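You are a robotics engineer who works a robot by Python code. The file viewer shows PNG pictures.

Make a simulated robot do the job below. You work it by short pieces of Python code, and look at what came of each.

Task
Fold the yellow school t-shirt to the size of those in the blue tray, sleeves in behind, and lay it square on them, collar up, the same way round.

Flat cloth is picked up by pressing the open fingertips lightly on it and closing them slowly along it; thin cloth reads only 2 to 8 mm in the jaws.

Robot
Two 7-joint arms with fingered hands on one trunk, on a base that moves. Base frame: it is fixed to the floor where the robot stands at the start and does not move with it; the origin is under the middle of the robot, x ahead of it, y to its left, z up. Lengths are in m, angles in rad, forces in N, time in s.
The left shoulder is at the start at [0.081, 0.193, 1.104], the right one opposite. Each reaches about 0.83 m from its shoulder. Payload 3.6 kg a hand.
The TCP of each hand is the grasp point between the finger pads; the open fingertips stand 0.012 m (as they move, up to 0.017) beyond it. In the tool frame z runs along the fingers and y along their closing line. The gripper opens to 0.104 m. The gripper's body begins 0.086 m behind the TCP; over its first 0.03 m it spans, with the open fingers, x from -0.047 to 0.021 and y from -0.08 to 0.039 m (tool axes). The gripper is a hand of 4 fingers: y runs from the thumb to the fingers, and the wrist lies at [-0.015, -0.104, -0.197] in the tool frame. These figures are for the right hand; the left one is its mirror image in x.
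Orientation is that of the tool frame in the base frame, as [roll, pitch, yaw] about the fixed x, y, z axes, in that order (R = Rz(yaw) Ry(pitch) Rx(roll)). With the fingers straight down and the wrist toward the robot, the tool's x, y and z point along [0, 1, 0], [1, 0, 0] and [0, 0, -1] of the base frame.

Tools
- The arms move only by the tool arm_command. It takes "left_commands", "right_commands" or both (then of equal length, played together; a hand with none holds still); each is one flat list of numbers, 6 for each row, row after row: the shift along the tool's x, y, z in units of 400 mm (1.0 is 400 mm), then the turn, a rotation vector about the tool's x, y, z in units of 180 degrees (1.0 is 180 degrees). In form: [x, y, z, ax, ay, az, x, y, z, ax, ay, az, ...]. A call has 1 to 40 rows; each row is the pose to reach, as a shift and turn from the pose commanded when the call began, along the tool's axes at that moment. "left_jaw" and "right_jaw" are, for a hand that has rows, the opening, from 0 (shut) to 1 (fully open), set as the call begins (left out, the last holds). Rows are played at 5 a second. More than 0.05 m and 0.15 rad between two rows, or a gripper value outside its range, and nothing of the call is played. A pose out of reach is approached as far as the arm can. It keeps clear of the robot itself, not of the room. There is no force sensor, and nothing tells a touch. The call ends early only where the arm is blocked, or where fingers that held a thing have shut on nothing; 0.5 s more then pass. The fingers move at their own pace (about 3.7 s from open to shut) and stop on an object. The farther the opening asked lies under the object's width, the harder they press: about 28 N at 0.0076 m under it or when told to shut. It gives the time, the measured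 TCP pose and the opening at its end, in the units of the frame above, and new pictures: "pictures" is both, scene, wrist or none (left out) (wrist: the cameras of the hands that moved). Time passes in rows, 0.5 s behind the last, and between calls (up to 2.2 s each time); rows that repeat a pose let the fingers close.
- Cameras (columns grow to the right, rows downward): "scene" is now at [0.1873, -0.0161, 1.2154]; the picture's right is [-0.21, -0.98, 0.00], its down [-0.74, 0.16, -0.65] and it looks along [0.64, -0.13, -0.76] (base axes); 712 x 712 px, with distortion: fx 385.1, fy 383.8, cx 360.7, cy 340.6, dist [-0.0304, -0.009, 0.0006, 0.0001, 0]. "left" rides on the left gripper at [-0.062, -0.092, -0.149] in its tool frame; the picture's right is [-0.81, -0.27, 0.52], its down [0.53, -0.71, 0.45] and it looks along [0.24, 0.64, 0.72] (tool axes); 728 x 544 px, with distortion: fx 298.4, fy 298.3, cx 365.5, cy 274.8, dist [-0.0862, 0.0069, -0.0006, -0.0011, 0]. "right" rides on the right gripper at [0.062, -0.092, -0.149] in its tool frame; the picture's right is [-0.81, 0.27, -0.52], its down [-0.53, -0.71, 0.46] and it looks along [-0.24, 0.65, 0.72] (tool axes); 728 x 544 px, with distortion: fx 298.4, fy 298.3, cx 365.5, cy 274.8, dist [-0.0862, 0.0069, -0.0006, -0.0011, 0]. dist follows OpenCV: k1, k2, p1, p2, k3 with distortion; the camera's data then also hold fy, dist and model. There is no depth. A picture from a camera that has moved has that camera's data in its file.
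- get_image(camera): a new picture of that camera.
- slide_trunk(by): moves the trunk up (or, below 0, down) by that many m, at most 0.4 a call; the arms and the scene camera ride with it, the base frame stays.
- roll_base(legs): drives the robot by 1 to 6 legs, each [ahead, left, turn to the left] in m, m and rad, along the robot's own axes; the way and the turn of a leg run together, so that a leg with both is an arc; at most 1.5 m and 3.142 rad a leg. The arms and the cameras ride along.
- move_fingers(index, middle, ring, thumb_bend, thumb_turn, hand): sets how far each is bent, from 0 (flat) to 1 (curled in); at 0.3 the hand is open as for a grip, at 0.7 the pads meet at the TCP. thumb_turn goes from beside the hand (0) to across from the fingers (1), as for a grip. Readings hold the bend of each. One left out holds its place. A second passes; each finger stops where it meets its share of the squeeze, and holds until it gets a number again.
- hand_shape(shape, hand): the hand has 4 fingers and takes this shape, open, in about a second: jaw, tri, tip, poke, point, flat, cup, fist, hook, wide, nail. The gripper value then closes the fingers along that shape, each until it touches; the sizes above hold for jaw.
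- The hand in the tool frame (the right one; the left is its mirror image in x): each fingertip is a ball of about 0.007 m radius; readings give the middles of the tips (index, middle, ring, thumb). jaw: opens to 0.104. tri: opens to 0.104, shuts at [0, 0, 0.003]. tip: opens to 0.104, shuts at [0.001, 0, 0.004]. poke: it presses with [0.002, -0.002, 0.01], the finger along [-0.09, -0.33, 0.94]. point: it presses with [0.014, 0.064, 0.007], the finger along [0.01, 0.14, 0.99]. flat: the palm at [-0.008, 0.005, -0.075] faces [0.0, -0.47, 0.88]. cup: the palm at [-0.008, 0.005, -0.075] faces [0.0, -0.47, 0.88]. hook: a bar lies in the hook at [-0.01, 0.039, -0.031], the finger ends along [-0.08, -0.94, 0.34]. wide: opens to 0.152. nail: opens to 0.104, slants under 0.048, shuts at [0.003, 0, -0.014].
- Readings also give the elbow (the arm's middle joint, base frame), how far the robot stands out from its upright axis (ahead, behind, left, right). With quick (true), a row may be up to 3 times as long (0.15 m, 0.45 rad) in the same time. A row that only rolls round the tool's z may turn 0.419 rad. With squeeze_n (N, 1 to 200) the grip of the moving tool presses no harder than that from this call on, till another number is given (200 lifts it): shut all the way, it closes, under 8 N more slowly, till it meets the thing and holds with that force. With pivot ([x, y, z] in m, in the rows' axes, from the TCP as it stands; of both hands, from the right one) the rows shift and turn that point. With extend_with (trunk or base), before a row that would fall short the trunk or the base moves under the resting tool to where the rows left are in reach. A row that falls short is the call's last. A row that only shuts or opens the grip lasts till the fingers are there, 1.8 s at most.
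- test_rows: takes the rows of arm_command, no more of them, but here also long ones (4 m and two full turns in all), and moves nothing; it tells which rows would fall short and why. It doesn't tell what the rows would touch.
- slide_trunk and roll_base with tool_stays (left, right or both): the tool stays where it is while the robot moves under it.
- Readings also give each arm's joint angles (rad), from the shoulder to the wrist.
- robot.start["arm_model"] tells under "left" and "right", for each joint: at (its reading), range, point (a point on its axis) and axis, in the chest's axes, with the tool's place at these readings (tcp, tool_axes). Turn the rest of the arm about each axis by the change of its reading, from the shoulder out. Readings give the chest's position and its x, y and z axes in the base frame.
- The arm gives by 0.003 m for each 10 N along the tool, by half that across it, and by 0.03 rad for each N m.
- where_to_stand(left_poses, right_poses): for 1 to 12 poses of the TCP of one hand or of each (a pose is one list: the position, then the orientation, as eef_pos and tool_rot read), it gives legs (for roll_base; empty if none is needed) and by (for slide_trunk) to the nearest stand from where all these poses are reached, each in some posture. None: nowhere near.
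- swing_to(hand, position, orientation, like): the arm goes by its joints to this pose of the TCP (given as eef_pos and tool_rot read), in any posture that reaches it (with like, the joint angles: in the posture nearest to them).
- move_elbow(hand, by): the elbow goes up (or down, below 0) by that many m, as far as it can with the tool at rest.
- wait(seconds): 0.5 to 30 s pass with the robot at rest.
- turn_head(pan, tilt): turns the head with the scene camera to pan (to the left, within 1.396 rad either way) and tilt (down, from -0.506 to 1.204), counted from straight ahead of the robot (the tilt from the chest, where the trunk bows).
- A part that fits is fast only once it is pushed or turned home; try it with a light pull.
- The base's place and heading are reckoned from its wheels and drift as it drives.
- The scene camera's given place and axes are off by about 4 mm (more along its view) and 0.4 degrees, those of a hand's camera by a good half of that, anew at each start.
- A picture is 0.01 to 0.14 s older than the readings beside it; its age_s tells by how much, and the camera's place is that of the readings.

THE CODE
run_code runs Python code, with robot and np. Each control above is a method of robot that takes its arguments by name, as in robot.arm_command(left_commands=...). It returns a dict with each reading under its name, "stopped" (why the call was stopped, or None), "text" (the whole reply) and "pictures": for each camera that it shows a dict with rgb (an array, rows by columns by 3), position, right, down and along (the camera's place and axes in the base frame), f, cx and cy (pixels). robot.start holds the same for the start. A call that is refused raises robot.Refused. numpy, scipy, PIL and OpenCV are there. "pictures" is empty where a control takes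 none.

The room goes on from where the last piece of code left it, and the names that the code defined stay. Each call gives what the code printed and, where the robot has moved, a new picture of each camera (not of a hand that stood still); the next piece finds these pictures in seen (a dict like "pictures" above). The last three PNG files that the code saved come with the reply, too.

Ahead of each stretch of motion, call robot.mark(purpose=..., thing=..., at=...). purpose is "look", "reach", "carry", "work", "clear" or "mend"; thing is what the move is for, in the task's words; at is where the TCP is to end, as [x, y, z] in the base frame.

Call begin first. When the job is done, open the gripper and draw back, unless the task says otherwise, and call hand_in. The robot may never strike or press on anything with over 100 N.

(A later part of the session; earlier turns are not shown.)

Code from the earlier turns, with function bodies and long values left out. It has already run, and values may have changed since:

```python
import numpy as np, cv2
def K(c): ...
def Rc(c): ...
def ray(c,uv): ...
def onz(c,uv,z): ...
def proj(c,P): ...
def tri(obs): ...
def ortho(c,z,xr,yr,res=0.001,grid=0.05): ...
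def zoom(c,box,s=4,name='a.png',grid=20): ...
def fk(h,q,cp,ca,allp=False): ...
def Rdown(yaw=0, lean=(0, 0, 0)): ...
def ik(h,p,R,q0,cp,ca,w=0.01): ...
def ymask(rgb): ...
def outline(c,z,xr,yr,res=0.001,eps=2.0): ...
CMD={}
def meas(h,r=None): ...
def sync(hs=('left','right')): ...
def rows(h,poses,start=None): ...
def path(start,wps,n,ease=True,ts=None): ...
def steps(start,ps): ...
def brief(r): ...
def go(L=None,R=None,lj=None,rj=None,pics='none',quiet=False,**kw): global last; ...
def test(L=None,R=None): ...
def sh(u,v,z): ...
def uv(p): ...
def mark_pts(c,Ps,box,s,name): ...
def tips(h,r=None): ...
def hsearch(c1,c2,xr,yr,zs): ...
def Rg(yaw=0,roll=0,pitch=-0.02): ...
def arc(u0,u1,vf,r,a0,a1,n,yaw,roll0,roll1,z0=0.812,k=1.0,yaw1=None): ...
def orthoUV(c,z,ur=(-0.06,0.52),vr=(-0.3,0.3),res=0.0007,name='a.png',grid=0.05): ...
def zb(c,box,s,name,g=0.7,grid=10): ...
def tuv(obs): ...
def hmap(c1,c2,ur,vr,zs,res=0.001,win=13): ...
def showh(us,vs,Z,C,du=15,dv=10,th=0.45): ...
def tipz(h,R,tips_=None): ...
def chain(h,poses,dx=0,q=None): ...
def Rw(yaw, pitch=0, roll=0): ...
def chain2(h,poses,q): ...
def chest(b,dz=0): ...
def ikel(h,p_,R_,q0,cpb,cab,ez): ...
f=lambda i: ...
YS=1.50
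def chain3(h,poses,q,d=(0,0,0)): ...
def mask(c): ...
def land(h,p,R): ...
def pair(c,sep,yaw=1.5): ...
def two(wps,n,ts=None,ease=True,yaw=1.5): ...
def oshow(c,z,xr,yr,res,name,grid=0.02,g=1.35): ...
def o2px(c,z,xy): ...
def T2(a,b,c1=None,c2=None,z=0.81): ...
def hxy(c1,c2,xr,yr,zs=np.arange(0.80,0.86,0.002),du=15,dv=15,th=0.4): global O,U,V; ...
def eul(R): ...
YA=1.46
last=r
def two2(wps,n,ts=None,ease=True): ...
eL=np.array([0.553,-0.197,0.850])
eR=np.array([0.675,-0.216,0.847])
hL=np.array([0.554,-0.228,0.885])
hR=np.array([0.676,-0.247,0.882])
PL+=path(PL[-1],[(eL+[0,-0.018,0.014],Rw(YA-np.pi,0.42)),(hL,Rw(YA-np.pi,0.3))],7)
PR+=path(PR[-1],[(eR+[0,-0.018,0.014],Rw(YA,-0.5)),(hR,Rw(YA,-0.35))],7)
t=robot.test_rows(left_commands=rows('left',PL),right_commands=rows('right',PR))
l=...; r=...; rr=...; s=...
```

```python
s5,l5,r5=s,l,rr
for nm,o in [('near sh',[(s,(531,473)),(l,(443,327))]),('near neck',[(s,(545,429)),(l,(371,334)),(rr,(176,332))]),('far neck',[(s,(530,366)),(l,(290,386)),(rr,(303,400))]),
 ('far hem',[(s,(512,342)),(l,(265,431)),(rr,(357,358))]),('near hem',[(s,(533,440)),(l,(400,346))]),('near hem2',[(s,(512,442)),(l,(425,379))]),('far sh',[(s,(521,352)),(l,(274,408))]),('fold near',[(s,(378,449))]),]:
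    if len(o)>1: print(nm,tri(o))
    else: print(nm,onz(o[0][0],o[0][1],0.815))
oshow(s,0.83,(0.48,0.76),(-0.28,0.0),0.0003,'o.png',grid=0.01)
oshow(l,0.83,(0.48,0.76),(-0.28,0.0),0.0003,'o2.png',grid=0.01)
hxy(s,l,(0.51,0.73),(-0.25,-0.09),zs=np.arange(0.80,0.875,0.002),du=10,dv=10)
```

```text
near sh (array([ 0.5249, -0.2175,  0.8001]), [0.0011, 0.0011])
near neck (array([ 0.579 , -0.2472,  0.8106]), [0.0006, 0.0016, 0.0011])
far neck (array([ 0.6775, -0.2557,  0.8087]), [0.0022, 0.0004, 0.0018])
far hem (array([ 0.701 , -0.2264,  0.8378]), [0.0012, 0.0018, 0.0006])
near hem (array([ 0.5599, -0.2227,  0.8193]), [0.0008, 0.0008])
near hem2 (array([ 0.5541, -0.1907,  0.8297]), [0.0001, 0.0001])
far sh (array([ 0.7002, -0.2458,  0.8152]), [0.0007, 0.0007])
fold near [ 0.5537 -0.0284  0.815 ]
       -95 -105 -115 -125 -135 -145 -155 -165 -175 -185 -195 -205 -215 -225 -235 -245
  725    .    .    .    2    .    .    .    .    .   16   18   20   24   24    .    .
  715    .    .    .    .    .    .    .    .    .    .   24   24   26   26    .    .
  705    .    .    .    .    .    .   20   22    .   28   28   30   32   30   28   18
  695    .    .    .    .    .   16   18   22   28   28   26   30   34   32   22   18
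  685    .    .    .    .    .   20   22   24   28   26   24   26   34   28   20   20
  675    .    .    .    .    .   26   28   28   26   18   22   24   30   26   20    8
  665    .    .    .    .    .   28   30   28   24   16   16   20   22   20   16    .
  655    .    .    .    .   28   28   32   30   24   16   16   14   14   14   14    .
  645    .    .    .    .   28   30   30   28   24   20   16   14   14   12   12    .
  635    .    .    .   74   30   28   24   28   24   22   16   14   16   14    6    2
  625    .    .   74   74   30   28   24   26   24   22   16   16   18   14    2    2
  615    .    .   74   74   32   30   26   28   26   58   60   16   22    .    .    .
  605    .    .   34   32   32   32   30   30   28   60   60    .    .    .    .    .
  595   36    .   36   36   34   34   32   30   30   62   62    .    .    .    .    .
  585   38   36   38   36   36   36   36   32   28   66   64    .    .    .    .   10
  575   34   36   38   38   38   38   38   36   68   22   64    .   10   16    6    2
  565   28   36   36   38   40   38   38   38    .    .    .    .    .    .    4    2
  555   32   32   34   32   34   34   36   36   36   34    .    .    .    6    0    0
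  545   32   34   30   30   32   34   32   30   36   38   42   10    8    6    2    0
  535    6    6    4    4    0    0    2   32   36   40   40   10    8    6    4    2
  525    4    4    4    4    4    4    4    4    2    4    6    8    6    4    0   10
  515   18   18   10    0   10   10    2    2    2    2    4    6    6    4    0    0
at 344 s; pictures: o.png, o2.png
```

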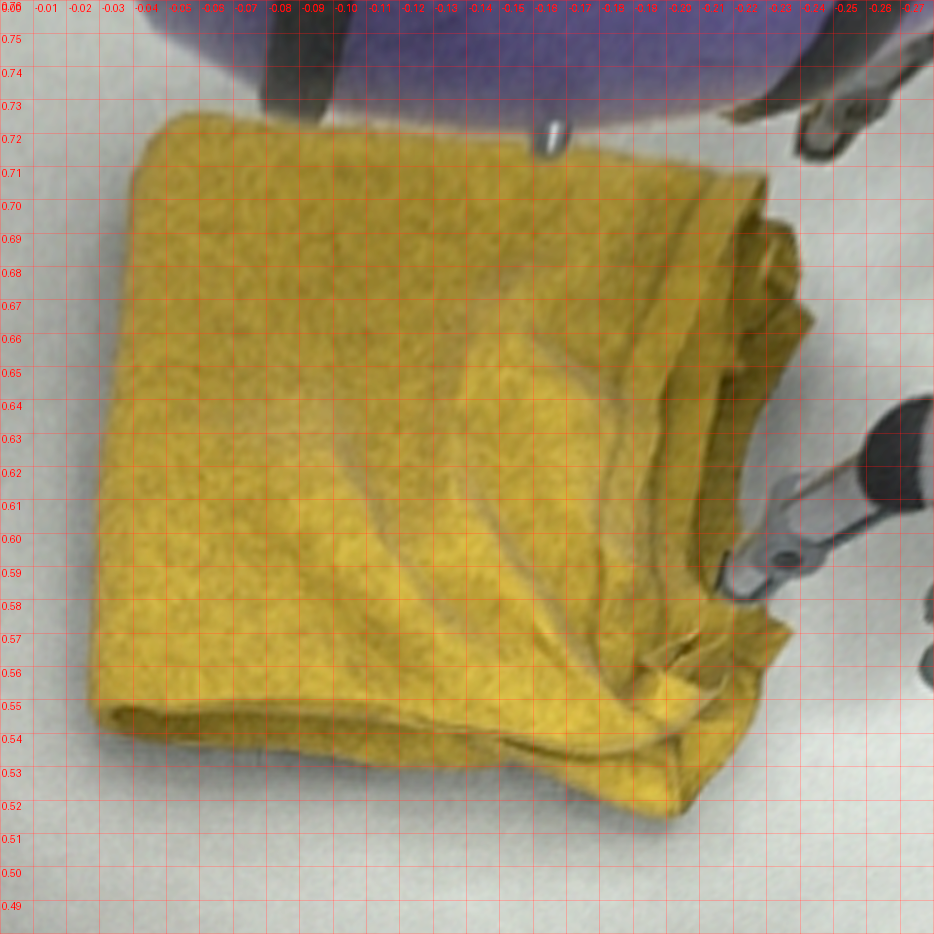

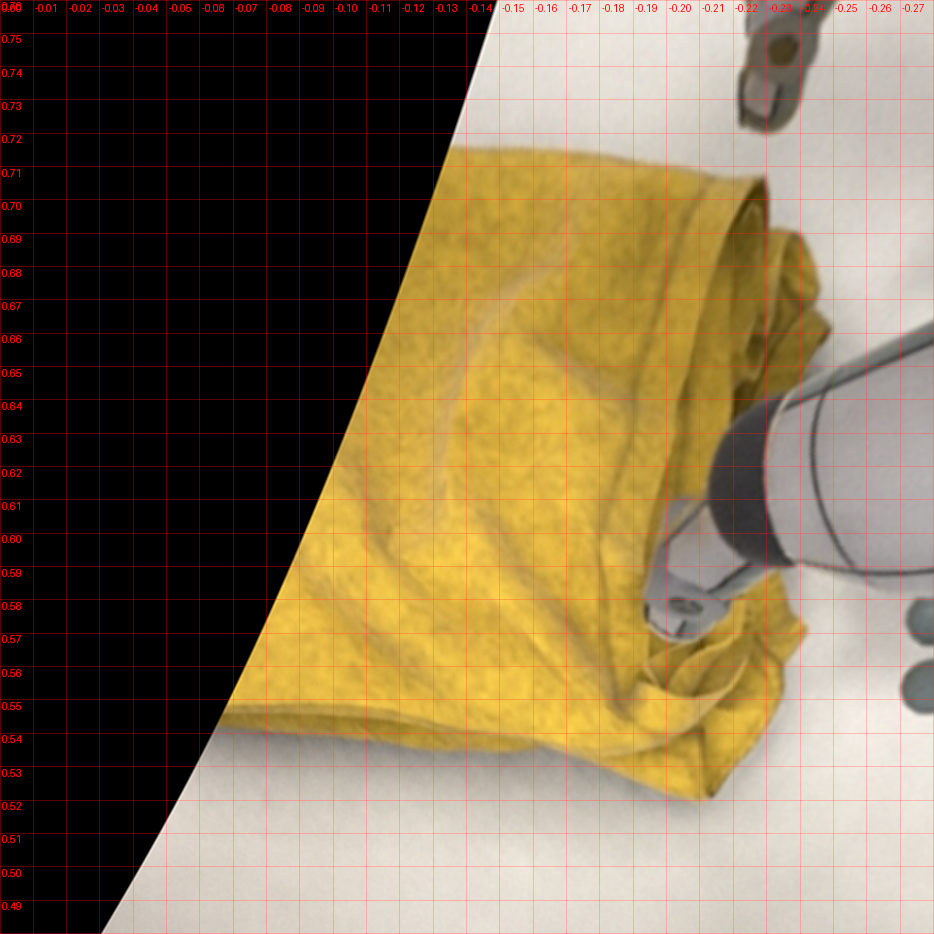

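```python
gL=np.array([0.553,-0.2145,0.8178]); gR=np.array([0.680,-0.2305,0.8178])
RL=Rw(YA-np.pi,0.16); RR=Rw(YA,-0.16)
PL=path(CMD['left'],[(gL+[0,-0.003,0.03],Rw(YA-np.pi,0.19)),(gL,RL)],7)
PR=path(CMD['right'],[(gR+[0,-0.003,0.03],Rw(YA,-0.2)),(gR,RR)],7)
t=robot.test_rows(left_commands=rows('left',PL),right_commands=rows('right',PR)); print(t['text'])
# look ahead: can both arms hold the packet hanging and lay it on the stack?
cpb=np.array(last['chest position']); cab=np.array(last['chest axes'])
qL=np.array(last['left_joint angles']); qR=np.array(last['right_joint angles'])
print('lift')
qL=chain3('left',[((0.555,-0.2,0.815),Rw(YA-np.pi,0.35)),((0.565,-0.13,0.93),Rw(YA-np.pi,0.2)),((0.575,-0.05,1.0),Rw(YA-np.pi,0.0)),((0.60,-0.10,1.05),Rw(YS-np.pi,0.0))],qL)
qR=chain3('right',[((0.682,-0.217,0.815),Rw(YA,-0.25)),((0.69,-0.145,0.93),Rw(YA,-0.2)),((0.70,-0.065,1.0),Rw(YA,0.0)),((0.724,-0.11,1.05),Rw(YS,0.0))],qR)
for bx,by in [(0.27,-0.60),(0.27,-0.68),(0.29,-0.72)]:
    d=np.array([bx-0.1909,by+0.0051,0]); print('base',bx,by)
    chain3('left',[((0.688,-0.82,1.02),Rw(YS-np.pi,0.0)),((0.693,-0.75,0.96),Rw(YS-np.pi,-0.3)),((0.70,-0.655,0.875),Rw(YS-np.pi,-0.6)),((0.70,-0.58,0.90),Rw(YS-np.pi,-0.6))],qL,d)
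    chain3('right',[((0.812,-0.83,1.02),Rw(YS,0.0)),((0.817,-0.76,0.96),Rw(YS,0.25)),((0.824,-0.665,0.875),Rw(YS,0.5)),((0.824,-0.59,0.90),Rw(YS,0.5))],qR,d)
```

```text
every row is in reach
left fingertips at the last pose, as now bent (base frame): [[0.543, -0.246, 0.809], [0.56, -0.248, 0.81], [0.577, -0.251, 0.812], [0.556, -0.181, 0.821]]
right fingertips at the last pose, as now bent (base frame): [[0.677, -0.197, 0.819], [0.694, -0.199, 0.819], [0.71, -0.201, 0.822], [0.676, -0.264, 0.81]]
lift
left [ 0.555 -0.2    0.815] err 0.000 0.00 [ 1.74 -0.13 -1.62  1.44  1.27 -1.23 -0.09] elbow [0.55 0.12 1.06] wrist [ 0.57 -0.17  1.04]
left [ 0.565 -0.13   0.93 ] err 0.000 0.00 [ 1.87  0.19 -1.41  1.83  1.43 -1.29 -0.07] elbow [0.57 0.22 1.1 ] wrist [ 0.59 -0.07  1.14]
left [ 0.575 -0.05   1.   ] err 0.000 0.00 [ 1.85  0.53 -1.18  2.04  1.65 -1.26 -0.21] elbow [0.54 0.32 1.11] wrist [0.6  0.05 1.2 ]
left [ 0.6  -0.1   1.05] err 0.000 0.00 [ 1.97  0.35 -1.17  1.83  1.68 -1.31 -0.16] elbow [0.57 0.27 1.14] wrist [0.62 0.   1.25]
right [ 0.682 -0.217  0.815] err 0.000 0.00 [ 1.26  0.97 -0.95  1.45  2.04 -1.13 -1.37] elbow [ 0.41 -0.44  1.03] wrist [ 0.68 -0.37  0.98]
right [ 0.69  -0.145  0.93 ] err 0.000 0.00 [ 1.51  0.92 -0.97  1.69  1.9  -1.17 -0.91] elbow [ 0.44 -0.43  1.06] wrist [ 0.69 -0.29  1.1 ]
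right [ 0.7   -0.065  1.   ] err 0.000 0.00 [ 1.82  0.66 -1.09  1.68  1.72 -1.35 -0.52] elbow [ 0.52 -0.37  1.11] wrist [ 0.7  -0.17  1.2 ]
right [ 0.724 -0.11   1.05 ] err 0.000 0.00 [ 1.91  0.67 -1.03  1.5   1.82 -1.5  -0.68] elbow [ 0.52 -0.37  1.13] wrist [ 0.73 -0.22  1.25]
base 0.27 -0.6
left [ 0.688 -0.82   1.02 ] err 0.000 0.00 [ 1.98 -0.02 -1.28  1.47  1.56 -1.22 -0.17] elbow [ 0.65 -0.44  1.14] wrist [ 0.71 -0.72  1.22]
left [ 0.693 -0.75   0.96 ] err 0.000 0.00 [ 1.66  0.35 -1.21  1.79  1.54 -0.95 -0.37] elbow [ 0.63 -0.33  1.05] wrist [ 0.72 -0.59  1.12]
left [ 0.7   -0.655  0.875] err 0.000 0.00 [ 1.17  0.59 -0.92  1.76  1.88 -0.89 -1.09] elbow [ 0.53 -0.25  0.96] wrist [ 0.73 -0.46  0.98]
left [ 0.7  -0.58  0.9 ] err 0.000 0.00 [ 1.13  0.77 -0.8   1.81  2.04 -0.99 -1.16] elbow [ 0.5  -0.21  0.98] wrist [ 0.73 -0.38  1.  ]
right [ 0.812 -0.83   1.02 ] err 0.000 0.00 [ 1.84  0.86 -0.99  1.35  1.89 -1.6  -0.99] elbow [ 0.56 -1.01  1.12] wrist [ 0.82 -0.94  1.22]
right [ 0.817 -0.76   0.96 ] err 0.000 0.00 [ 1.84  0.68 -1.15  1.44  1.64 -1.54 -0.78] elbow [ 0.59 -0.97  1.11] wrist [ 0.83 -0.81  1.18]
right [ 0.824 -0.665  0.875] err 0.000 0.00 [ 1.82  0.33 -1.35  1.26  1.39 -1.51 -0.61] elbow [ 0.64 -0.87  1.09] wrist [ 0.84 -0.66  1.1 ]
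right [ 0.824 -0.59   0.9  ] err 0.000 0.00 [ 1.88  0.12 -1.35  1.11  1.39 -1.53 -0.55] elbow [ 0.65 -0.8   1.11] wrist [ 0.84 -0.59  1.12]
base 0.27 -0.68
left [ 0.688 -0.82   1.02 ] err 0.000 0.00 [ 1.94  0.22 -1.24  1.72  1.59 -1.25 -0.17] elbow [ 0.65 -0.45  1.13] wrist [ 0.71 -0.72  1.22]
left [ 0.693 -0.75   0.96 ] err 0.000 0.00 [ 1.6   0.58 -1.13  1.92  1.66 -0.99 -0.49] elbow [ 0.6  -0.34  1.05] wrist [ 0.72 -0.59  1.12]
left [ 0.7   -0.655  0.875] err 0.000 0.00 [ 1.09  0.77 -0.81  1.77  2.05 -1.   -1.24] elbow [ 0.5  -0.29  0.97] wrist [ 0.73 -0.46  0.98]
left [ 0.7  -0.58  0.9 ] err 0.000 0.00 [ 1.06  0.92 -0.69  1.76  2.21 -1.13 -1.33] elbow [ 0.47 -0.25  1.  ] wrist [ 0.73 -0.38  1.  ]
right [ 0.812 -0.83   1.02 ] err 0.000 0.00 [ 1.85  0.74 -1.02  1.45  1.84 -1.5  -0.81] elbow [ 0.58 -1.07  1.12] wrist [ 0.82 -0.94  1.22]
right [ 0.817 -0.76   0.96 ] err 0.000 0.00 [ 1.88  0.52 -1.2   1.43  1.6  -1.49 -0.64] elbow [ 0.62 -1.    1.12] wrist [ 0.83 -0.81  1.18]
right [ 0.824 -0.665  0.875] err 0.000 0.00 [ 1.86  0.11 -1.41  1.08  1.4  -1.47 -0.56] elbow [ 0.65 -0.88  1.1 ] wrist [ 0.84 -0.66  1.1 ]
right [ 0.824 -0.59   0.9  ] err 0.000 0.00 [ 1.93 -0.15 -1.4   0.8   1.41 -1.49 -0.58] elbow [ 0.64 -0.8   1.12] wrist [ 0.84 -0.59  1.12]
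base 0.29 -0.72
left [ 0.688 -0.82   1.02 ] err 0.000 0.00 [ 1.92  0.35 -1.21  1.89  1.61 -1.26 -0.13] elbow [ 0.66 -0.45  1.12] wrist [ 0.71 -0.72  1.22]
left [ 0.693 -0.75   0.96 ] err 0.000 0.00 [ 1.56  0.72 -1.09  2.04  1.71 -0.99 -0.51] elbow [ 0.59 -0.34  1.05] wrist [ 0.72 -0.59  1.12]
left [ 0.7   -0.655  0.875] err 0.000 0.00 [ 1.02  0.89 -0.77  1.83  2.15 -1.01 -1.32] elbow [ 0.49 -0.3   0.99] wrist [ 0.73 -0.46  0.98]
left [ 0.7  -0.58  0.9 ] err 0.000 0.00 [ 0.98  1.05 -0.65  1.79  2.32 -1.15 -1.43] elbow [ 0.47 -0.27  1.02] wrist [ 0.73 -0.38  1.  ]
right [ 0.812 -0.83   1.02 ] err 0.000 0.00 [ 1.84  0.72 -1.04  1.58  1.81 -1.45 -0.68] elbow [ 0.61 -1.1   1.12] wrist [ 0.82 -0.94  1.22]
right [ 0.817 -0.76   0.96 ] err 0.000 0.00 [ 1.88  0.46 -1.23  1.5   1.58 -1.46 -0.51] elbow [ 0.65 -1.03  1.11] wrist [ 0.83 -0.81  1.18]
right [ 0.824 -0.665  0.875] err 0.000 0.00 [ 1.87  0.03 -1.43  1.09  1.4  -1.46 -0.47] elbow [ 0.67 -0.9   1.1 ] wrist [ 0.84 -0.66  1.1 ]
right [ 0.824 -0.59   0.9  ] err 0.000 0.00 [ 1.93 -0.25 -1.42  0.75  1.41 -1.47 -0.53] elbow [ 0.65 -0.81  1.12] wrist [ 0.84 -0.59  1.12]
at 344 s; pictures: scene
```

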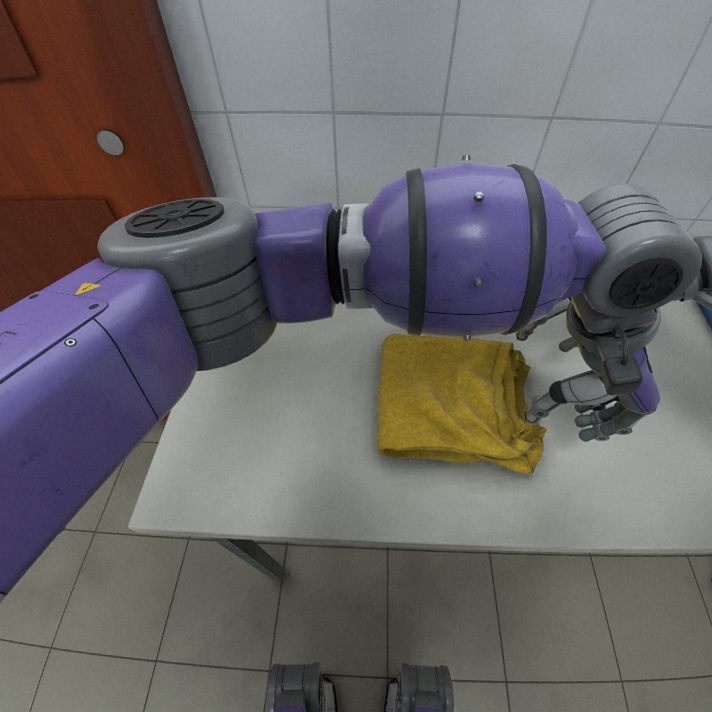

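```python
gL=np.array([0.554,-0.2145,0.8175]); gR=np.array([0.682,-0.2305,0.8178])
PL=path(CMD['left'],[(gL+[0,-0.003,0.03],Rw(YA-np.pi,0.19)),(gL,RL)],7)
PR=path(CMD['right'],[(gR+[0,-0.003,0.03],Rw(YA,-0.2)),(gR,RR)],7)
robot.mark(purpose='reach',thing='shoulders of the folded yellow t-shirt',at=list(gR))
r=go(PL,PR,lj=0.58,rj=0.545,pics='both')
print(tips('left').round(3)); print(tips('right').round(3))
l=r['pictures']['left']; rr=r['pictures']['right']; s=r['pictures']['scene']
zb(s,(440,340,600,500),6,'c.png'); zb(rr,(60,200,420,440),3,'b.png'); zb(l,(220,240,500,480),4,'a.png')
```

```text
t 345.7 stopped None
left [ 0.554  -0.2152  0.8187] err [ 0.     -0.0007  0.0012] rerr [-0.002 -0.007 -0.002] w 0.0596 q [1.677, -0.044, -1.564, 1.525, 1.223, -1.091, -0.12]
    tips [[-0.0065, 0.0372, 0.0034], [0.0108, 0.0368, 0.004], [0.0279, 0.0364, -0.0003], [-0.0002, -0.0367, 0.0032]]
right [ 0.6821 -0.2306  0.8182] err [ 0.0001 -0.0001  0.0004] rerr [ 0.002 -0.003  0.004] w 0.0559 q [1.316, 0.995, -0.991, 1.48, 1.972, -1.138, -1.311]
    tips [[0.0058, 0.0346, 0.004], [-0.0115, 0.0356, 0.0037], [-0.027, 0.0363, 0.0015], [-0.0002, -0.0357, 0.0031]]
chest [0.2451, -0.0036, 1.1693]
[[ 0.544 -0.25   0.809]
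 [ 0.561 -0.252  0.809]
 [ 0.578 -0.254  0.813]
 [ 0.558 -0.179  0.821]]
[[ 0.68  -0.195  0.82 ]
 [ 0.697 -0.196  0.82 ]
 [ 0.713 -0.198  0.823]
 [ 0.679 -0.265  0.809]]
at 346 s; pictures: scene, right, left, c.png, b.png, a.png
```

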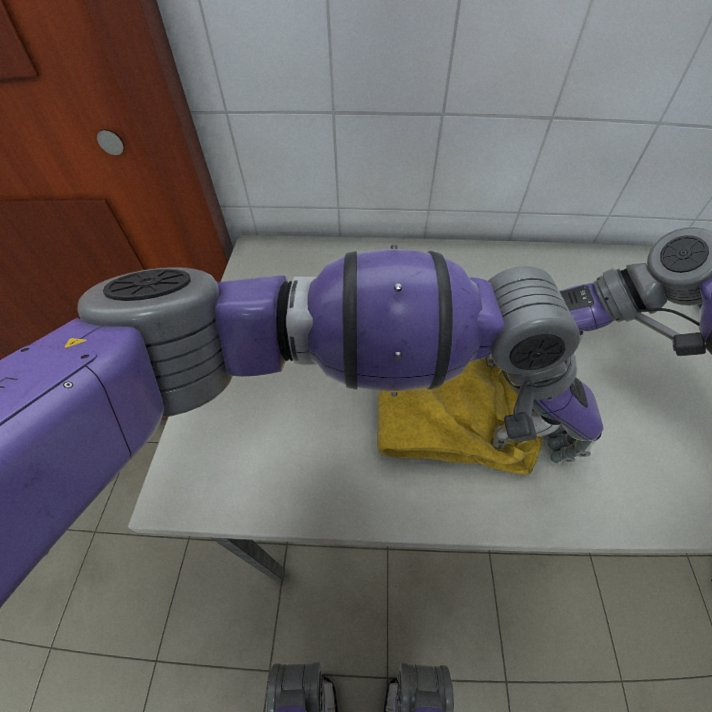

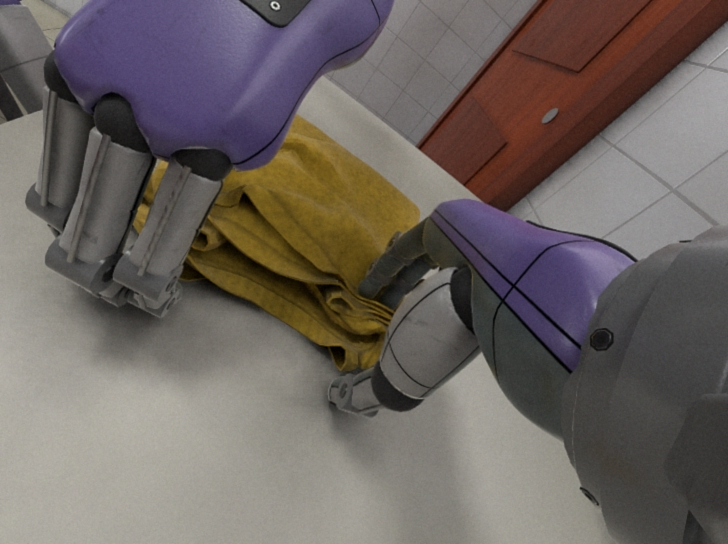

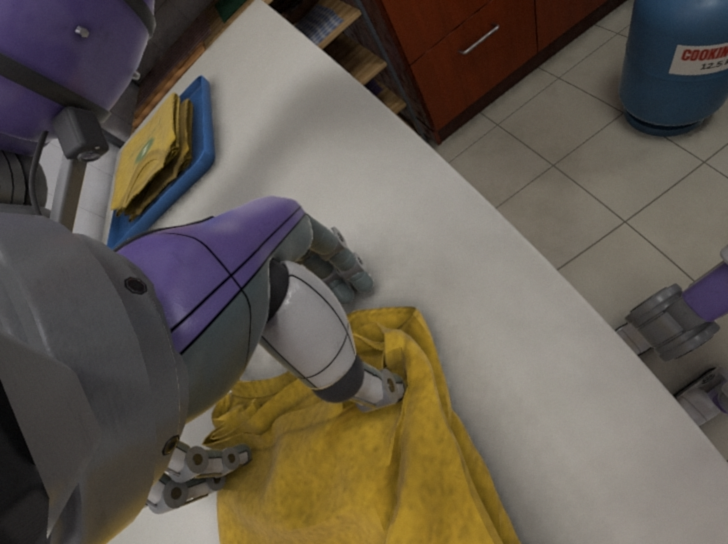

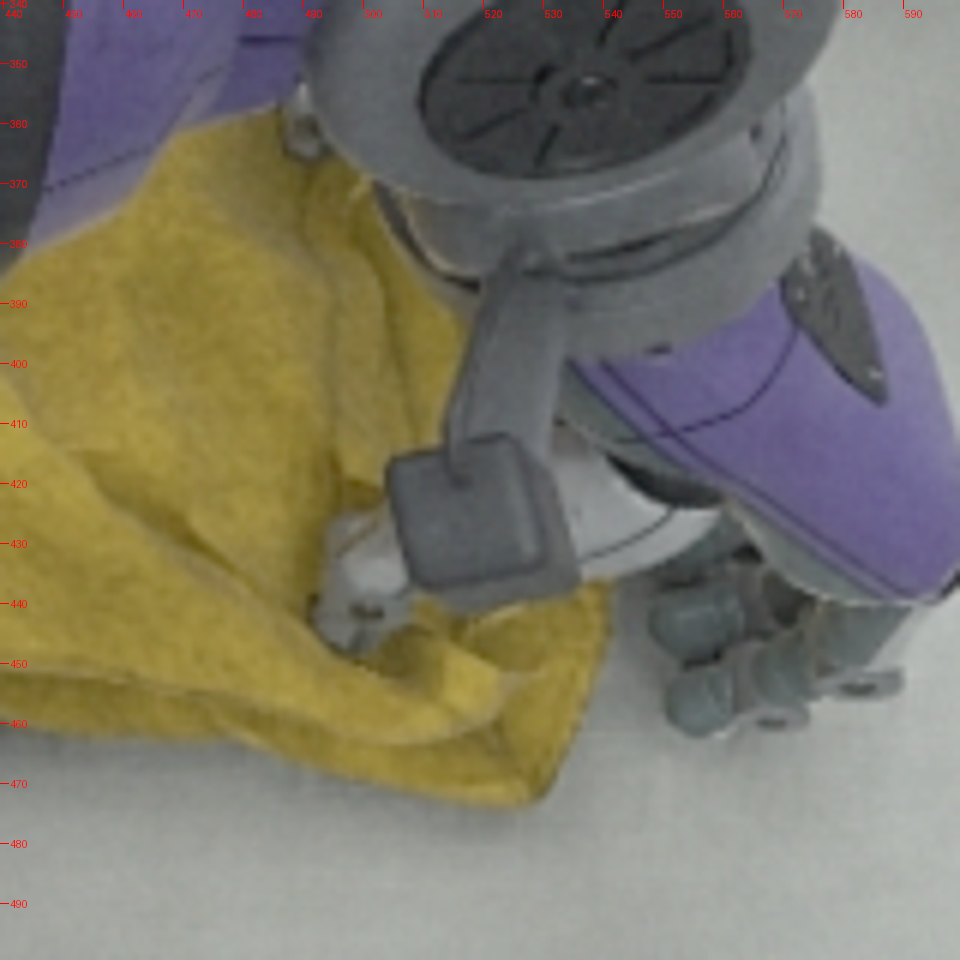

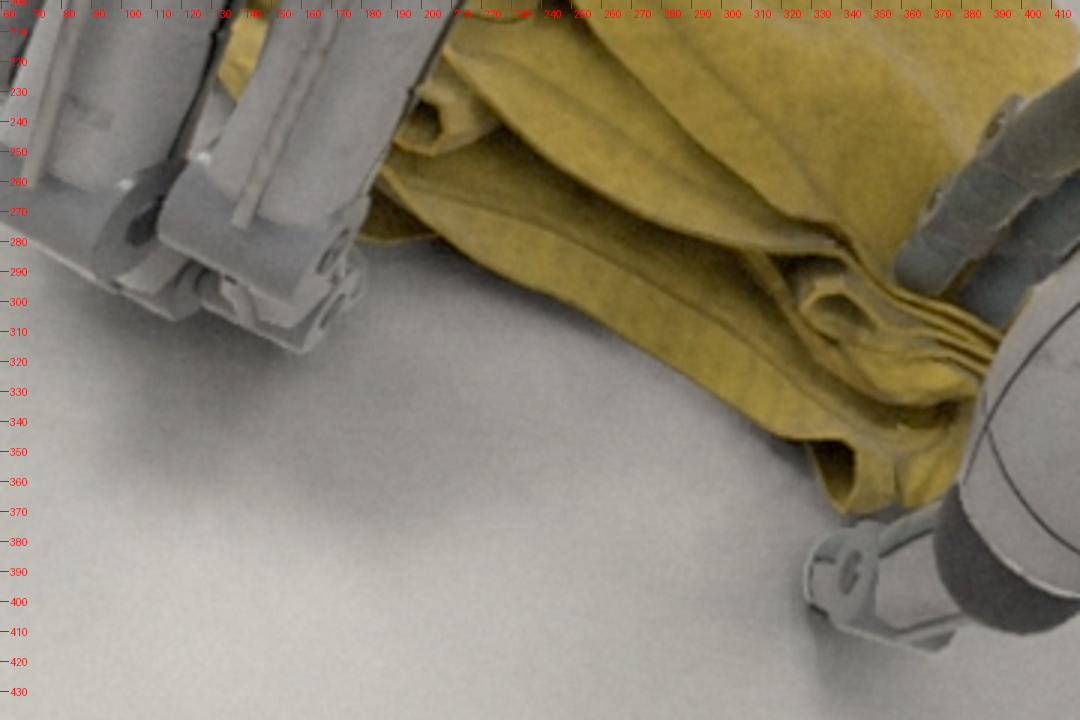

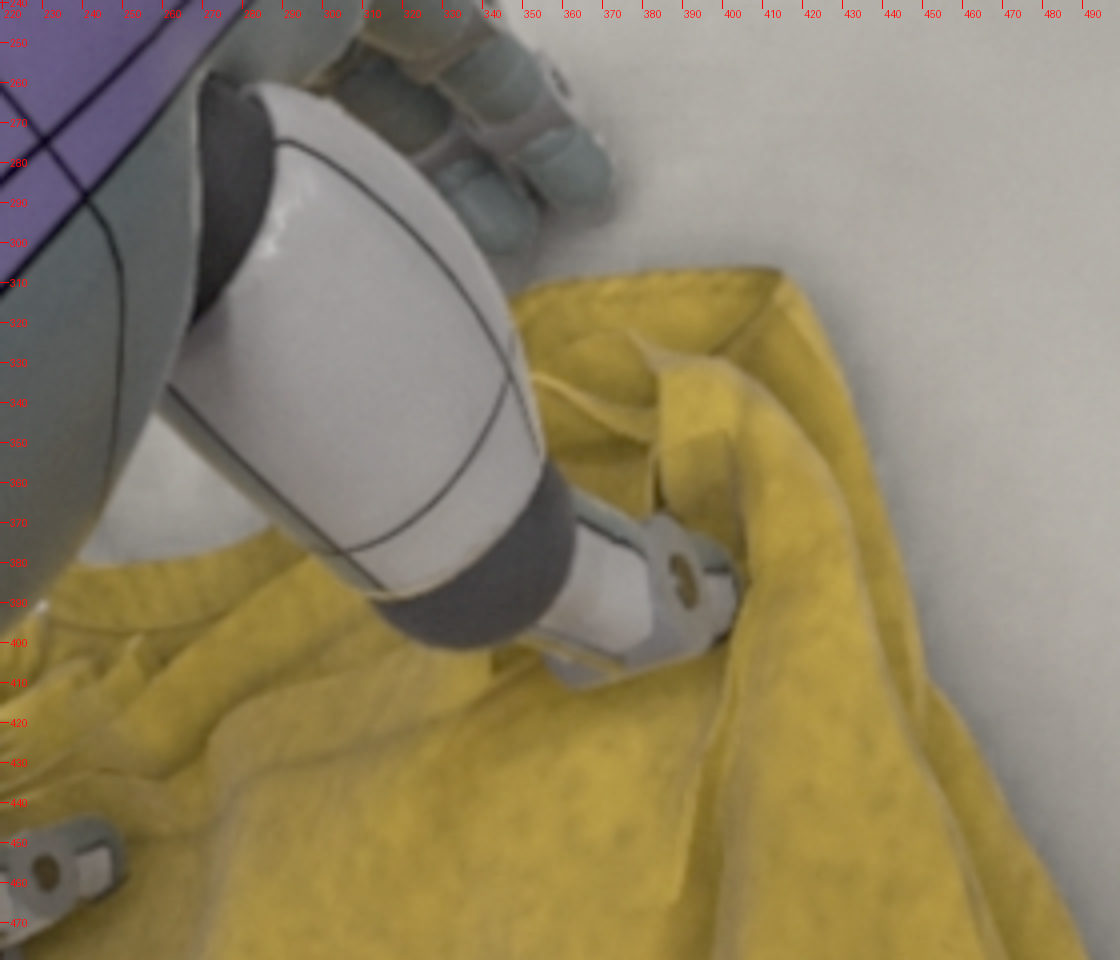

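```python
cL=np.array([0.556,-0.197,0.8145]); cR=np.array([0.684,-0.209,0.8148])
RL2=Rw(YA-np.pi,0.32); RR2=Rw(YA,-0.22)
PL=path(CMD['left'],[(gL*0.6+cL*0.4+[0,0,0.0002],Rw(YA-np.pi,0.2)),(cL,RL2)],9,ease=False,ts=[0,0.4,1])+[(cL,RL2)]*4
PR=path(CMD['right'],[(cR,RR2)],9,ease=False)+[(cR,RR2)]*4
robot.mark(purpose='reach',thing='shoulders of the folded yellow t-shirt',at=list(cR))
r=go(PL,PR,lj=0,rj=0,pics='both',squeeze_n=14)
print(tips('left').round(3)); print(tips('right').round(3))
l=r['pictures']['left']; rr=r['pictures']['right']; s=r['pictures']['scene']
zb(s,(440,340,600,500),6,'c.png'); zb(rr,(60,200,420,440),3,'b.png'); zb(l,(220,240,500,480),4,'a.png')
```

```text
t 348.8 stopped None
left [ 0.5553 -0.197   0.8172] err [-0.0007  0.      0.0027] rerr [ 0.001 -0.002 -0.005] w 0.0 q [1.74, -0.099, -1.613, 1.473, 1.271, -1.21, -0.096]
    tips [[-0.0073, 0.0039, 0.0054], [0.0111, 0.0026, 0.0056], [0.0272, 0.001, 0.0015], [-0.0002, -0.0169, 0.0038]]
right [ 0.6846 -0.208   0.8185] err [0.0006 0.001  0.0037] rerr [ 0.001 -0.003  0.   ] w 0.0 q [1.293, 0.962, -0.972, 1.48, 1.998, -1.11, -1.316]
    tips [[0.0075, 0.0048, 0.0048], [-0.0111, 0.0035, 0.0053], [-0.0277, -0.0011, 0.0009], [-0.0016, -0.015, 0.0034]]
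chest [0.2448, -0.0032, 1.1691]
[[ 0.548 -0.198  0.811]
 [ 0.566 -0.199  0.811]
 [ 0.582 -0.201  0.816]
 [ 0.557 -0.18   0.819]]
[[ 0.678 -0.201  0.815]
 [ 0.696 -0.205  0.814]
 [ 0.712 -0.212  0.817]
 [ 0.685 -0.222  0.812]]
at 349 s; pictures: scene, right, left, c.png, b.png, a.png
```

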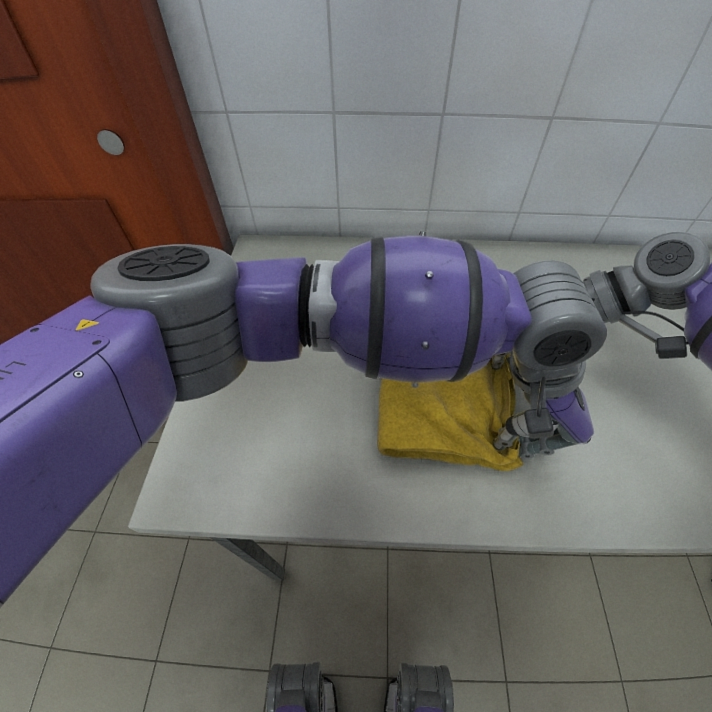

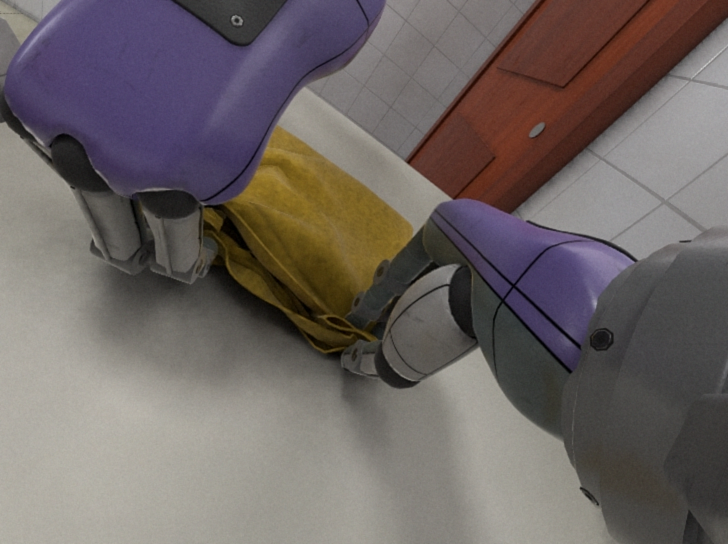

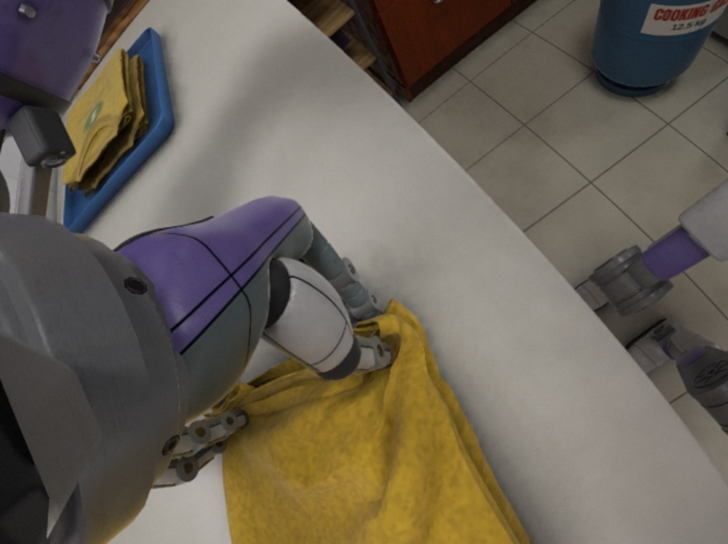

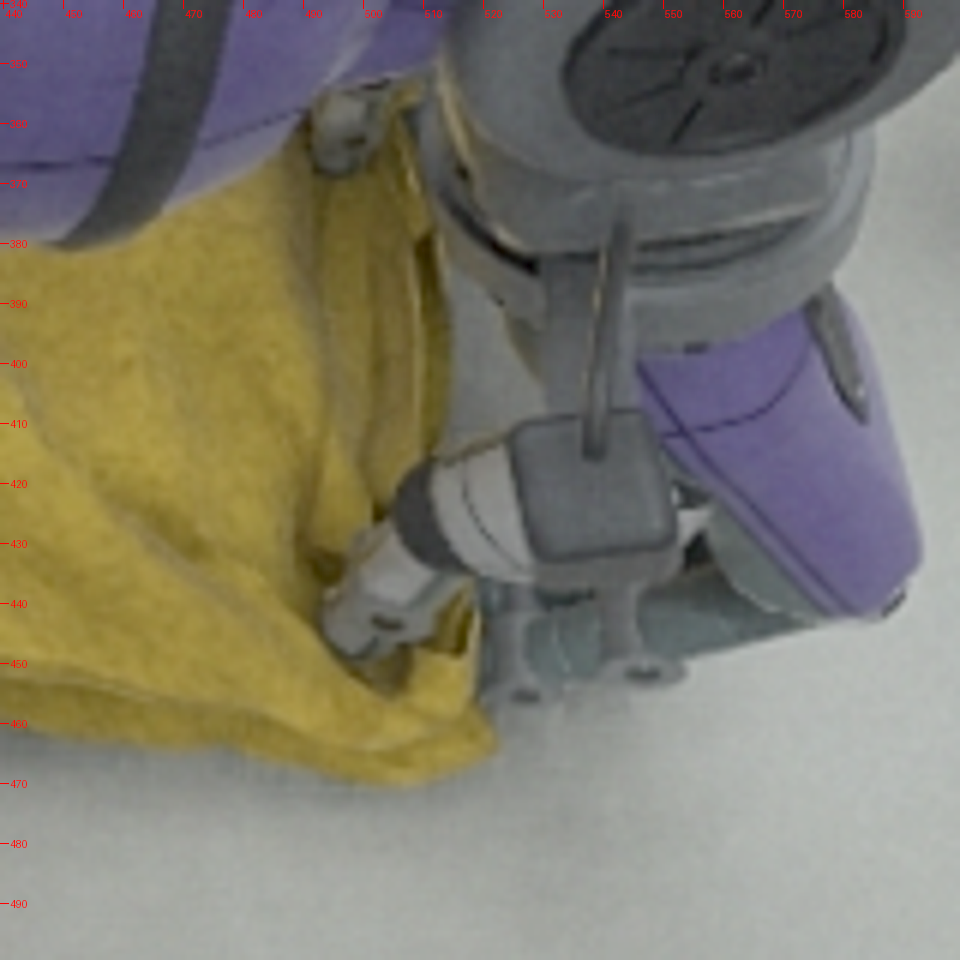

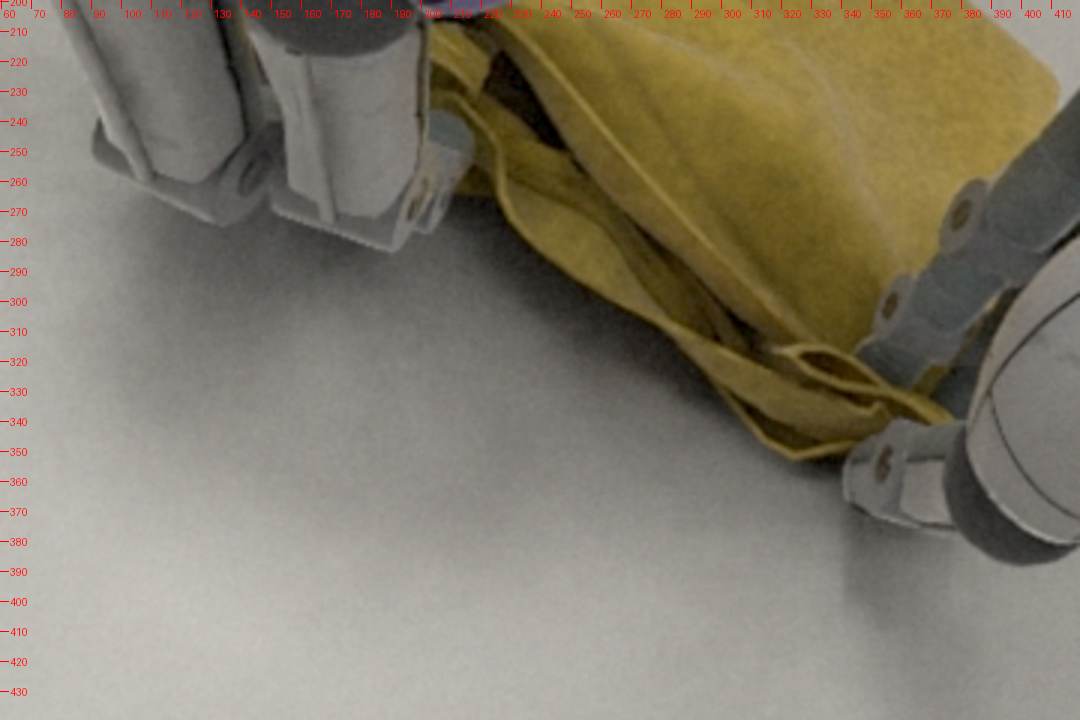

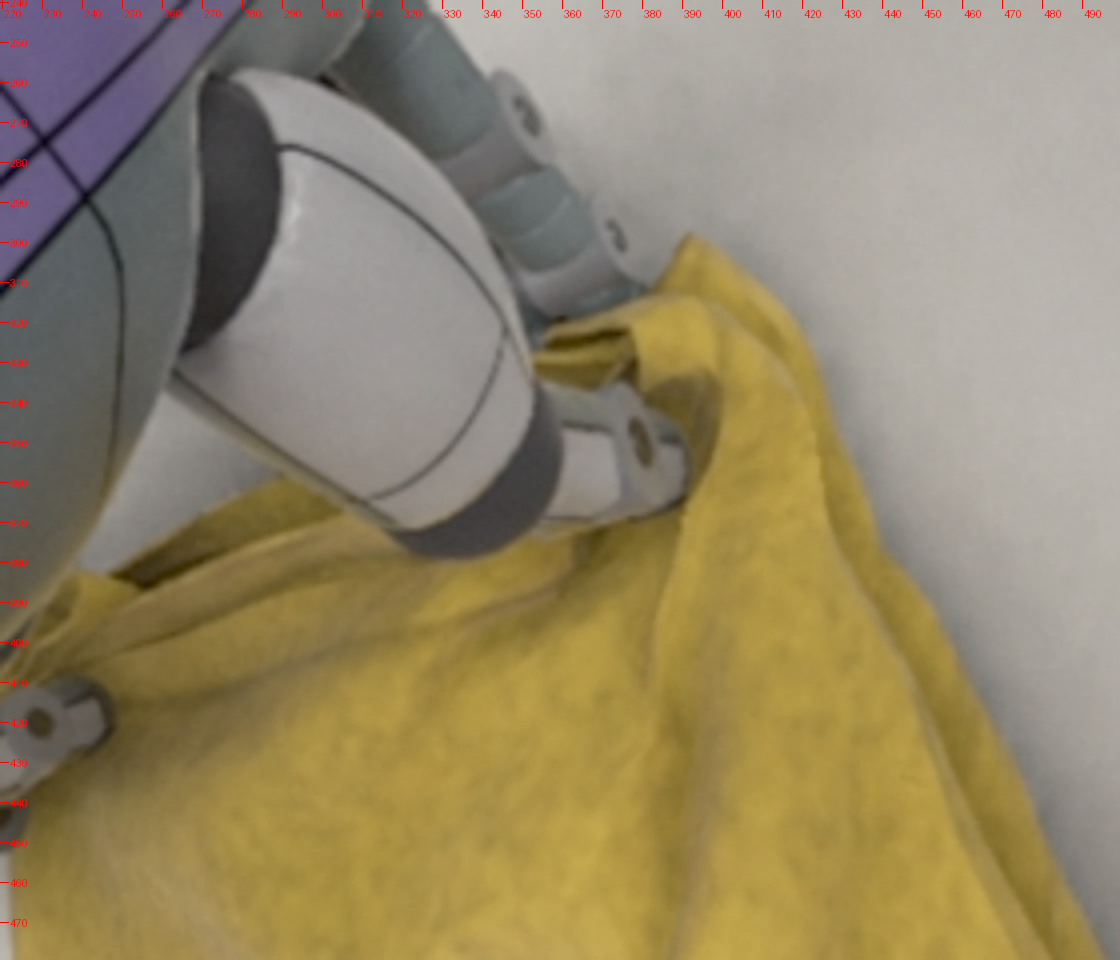

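```python
robot.mark(purpose='carry',thing='folded yellow t-shirt',at=[0.73,-0.16,1.06])
SEP=0.130
PL,PR=two2([((0.621,-0.200,0.84),0.3,-0.22,0.129,1.478),((0.623,-0.18,0.905),0.22,-0.18,0.130,1.48)],8)
r=go(PL,PR,pics='both')
l=r['pictures']['left']; rr=r['pictures']['right']; s=r['pictures']['scene']
zb(s,(360,300,600,500),4,'c.png'); zb(rr,(60,160,440,440),3,'b.png'); zb(l,(180,260,520,544),3,'a.png')
for h in ('left','right'): print(h,[j['range'] for j in robot.start['arm_model'][h]['joints']] if 'joints' in robot.start['arm_model'][h] else robot.start['arm_model'][h].keys())
```

```text
(np.float64(0.015), 0.018) (np.float64(0.015), 0.009)
t 350.9 stopped None
left [ 0.5579 -0.1743  0.9067] err [-0.0004 -0.0002  0.0017] rerr [-0.001 -0.004 -0.002] w 0.0 q [1.836, 0.042, -1.45, 1.7, 1.363, -1.281, -0.047]
    tips [[-0.0048, 0.0022, 0.0037], [0.0117, 0.0022, 0.0042], [0.0272, 0.001, 0.0015], [0.0007, -0.0172, 0.0043]]
right [ 0.6873 -0.186   0.9051] err [-0.0004 -0.0001  0.0001] rerr [ 0.005 -0.001  0.001] w 0.0 q [1.464, 0.991, -0.974, 1.639, 1.953, -1.182, -1.047]
    tips [[0.0072, 0.0038, 0.0038], [-0.0109, 0.0041, 0.0061], [-0.0277, -0.0011, 0.0009], [-0.0005, -0.0139, 0.0026]]
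chest [0.2452, -0.0035, 1.1692]
left dict_keys(['at', 'range', 'point', 'axis', 'slides', 'tcp', 'tool_axes'])
right dict_keys(['at', 'range', 'point', 'axis', 'slides', 'tcp', 'tool_axes'])
at 351 s; pictures: scene, right, left, c.png, b.png, a.png
```

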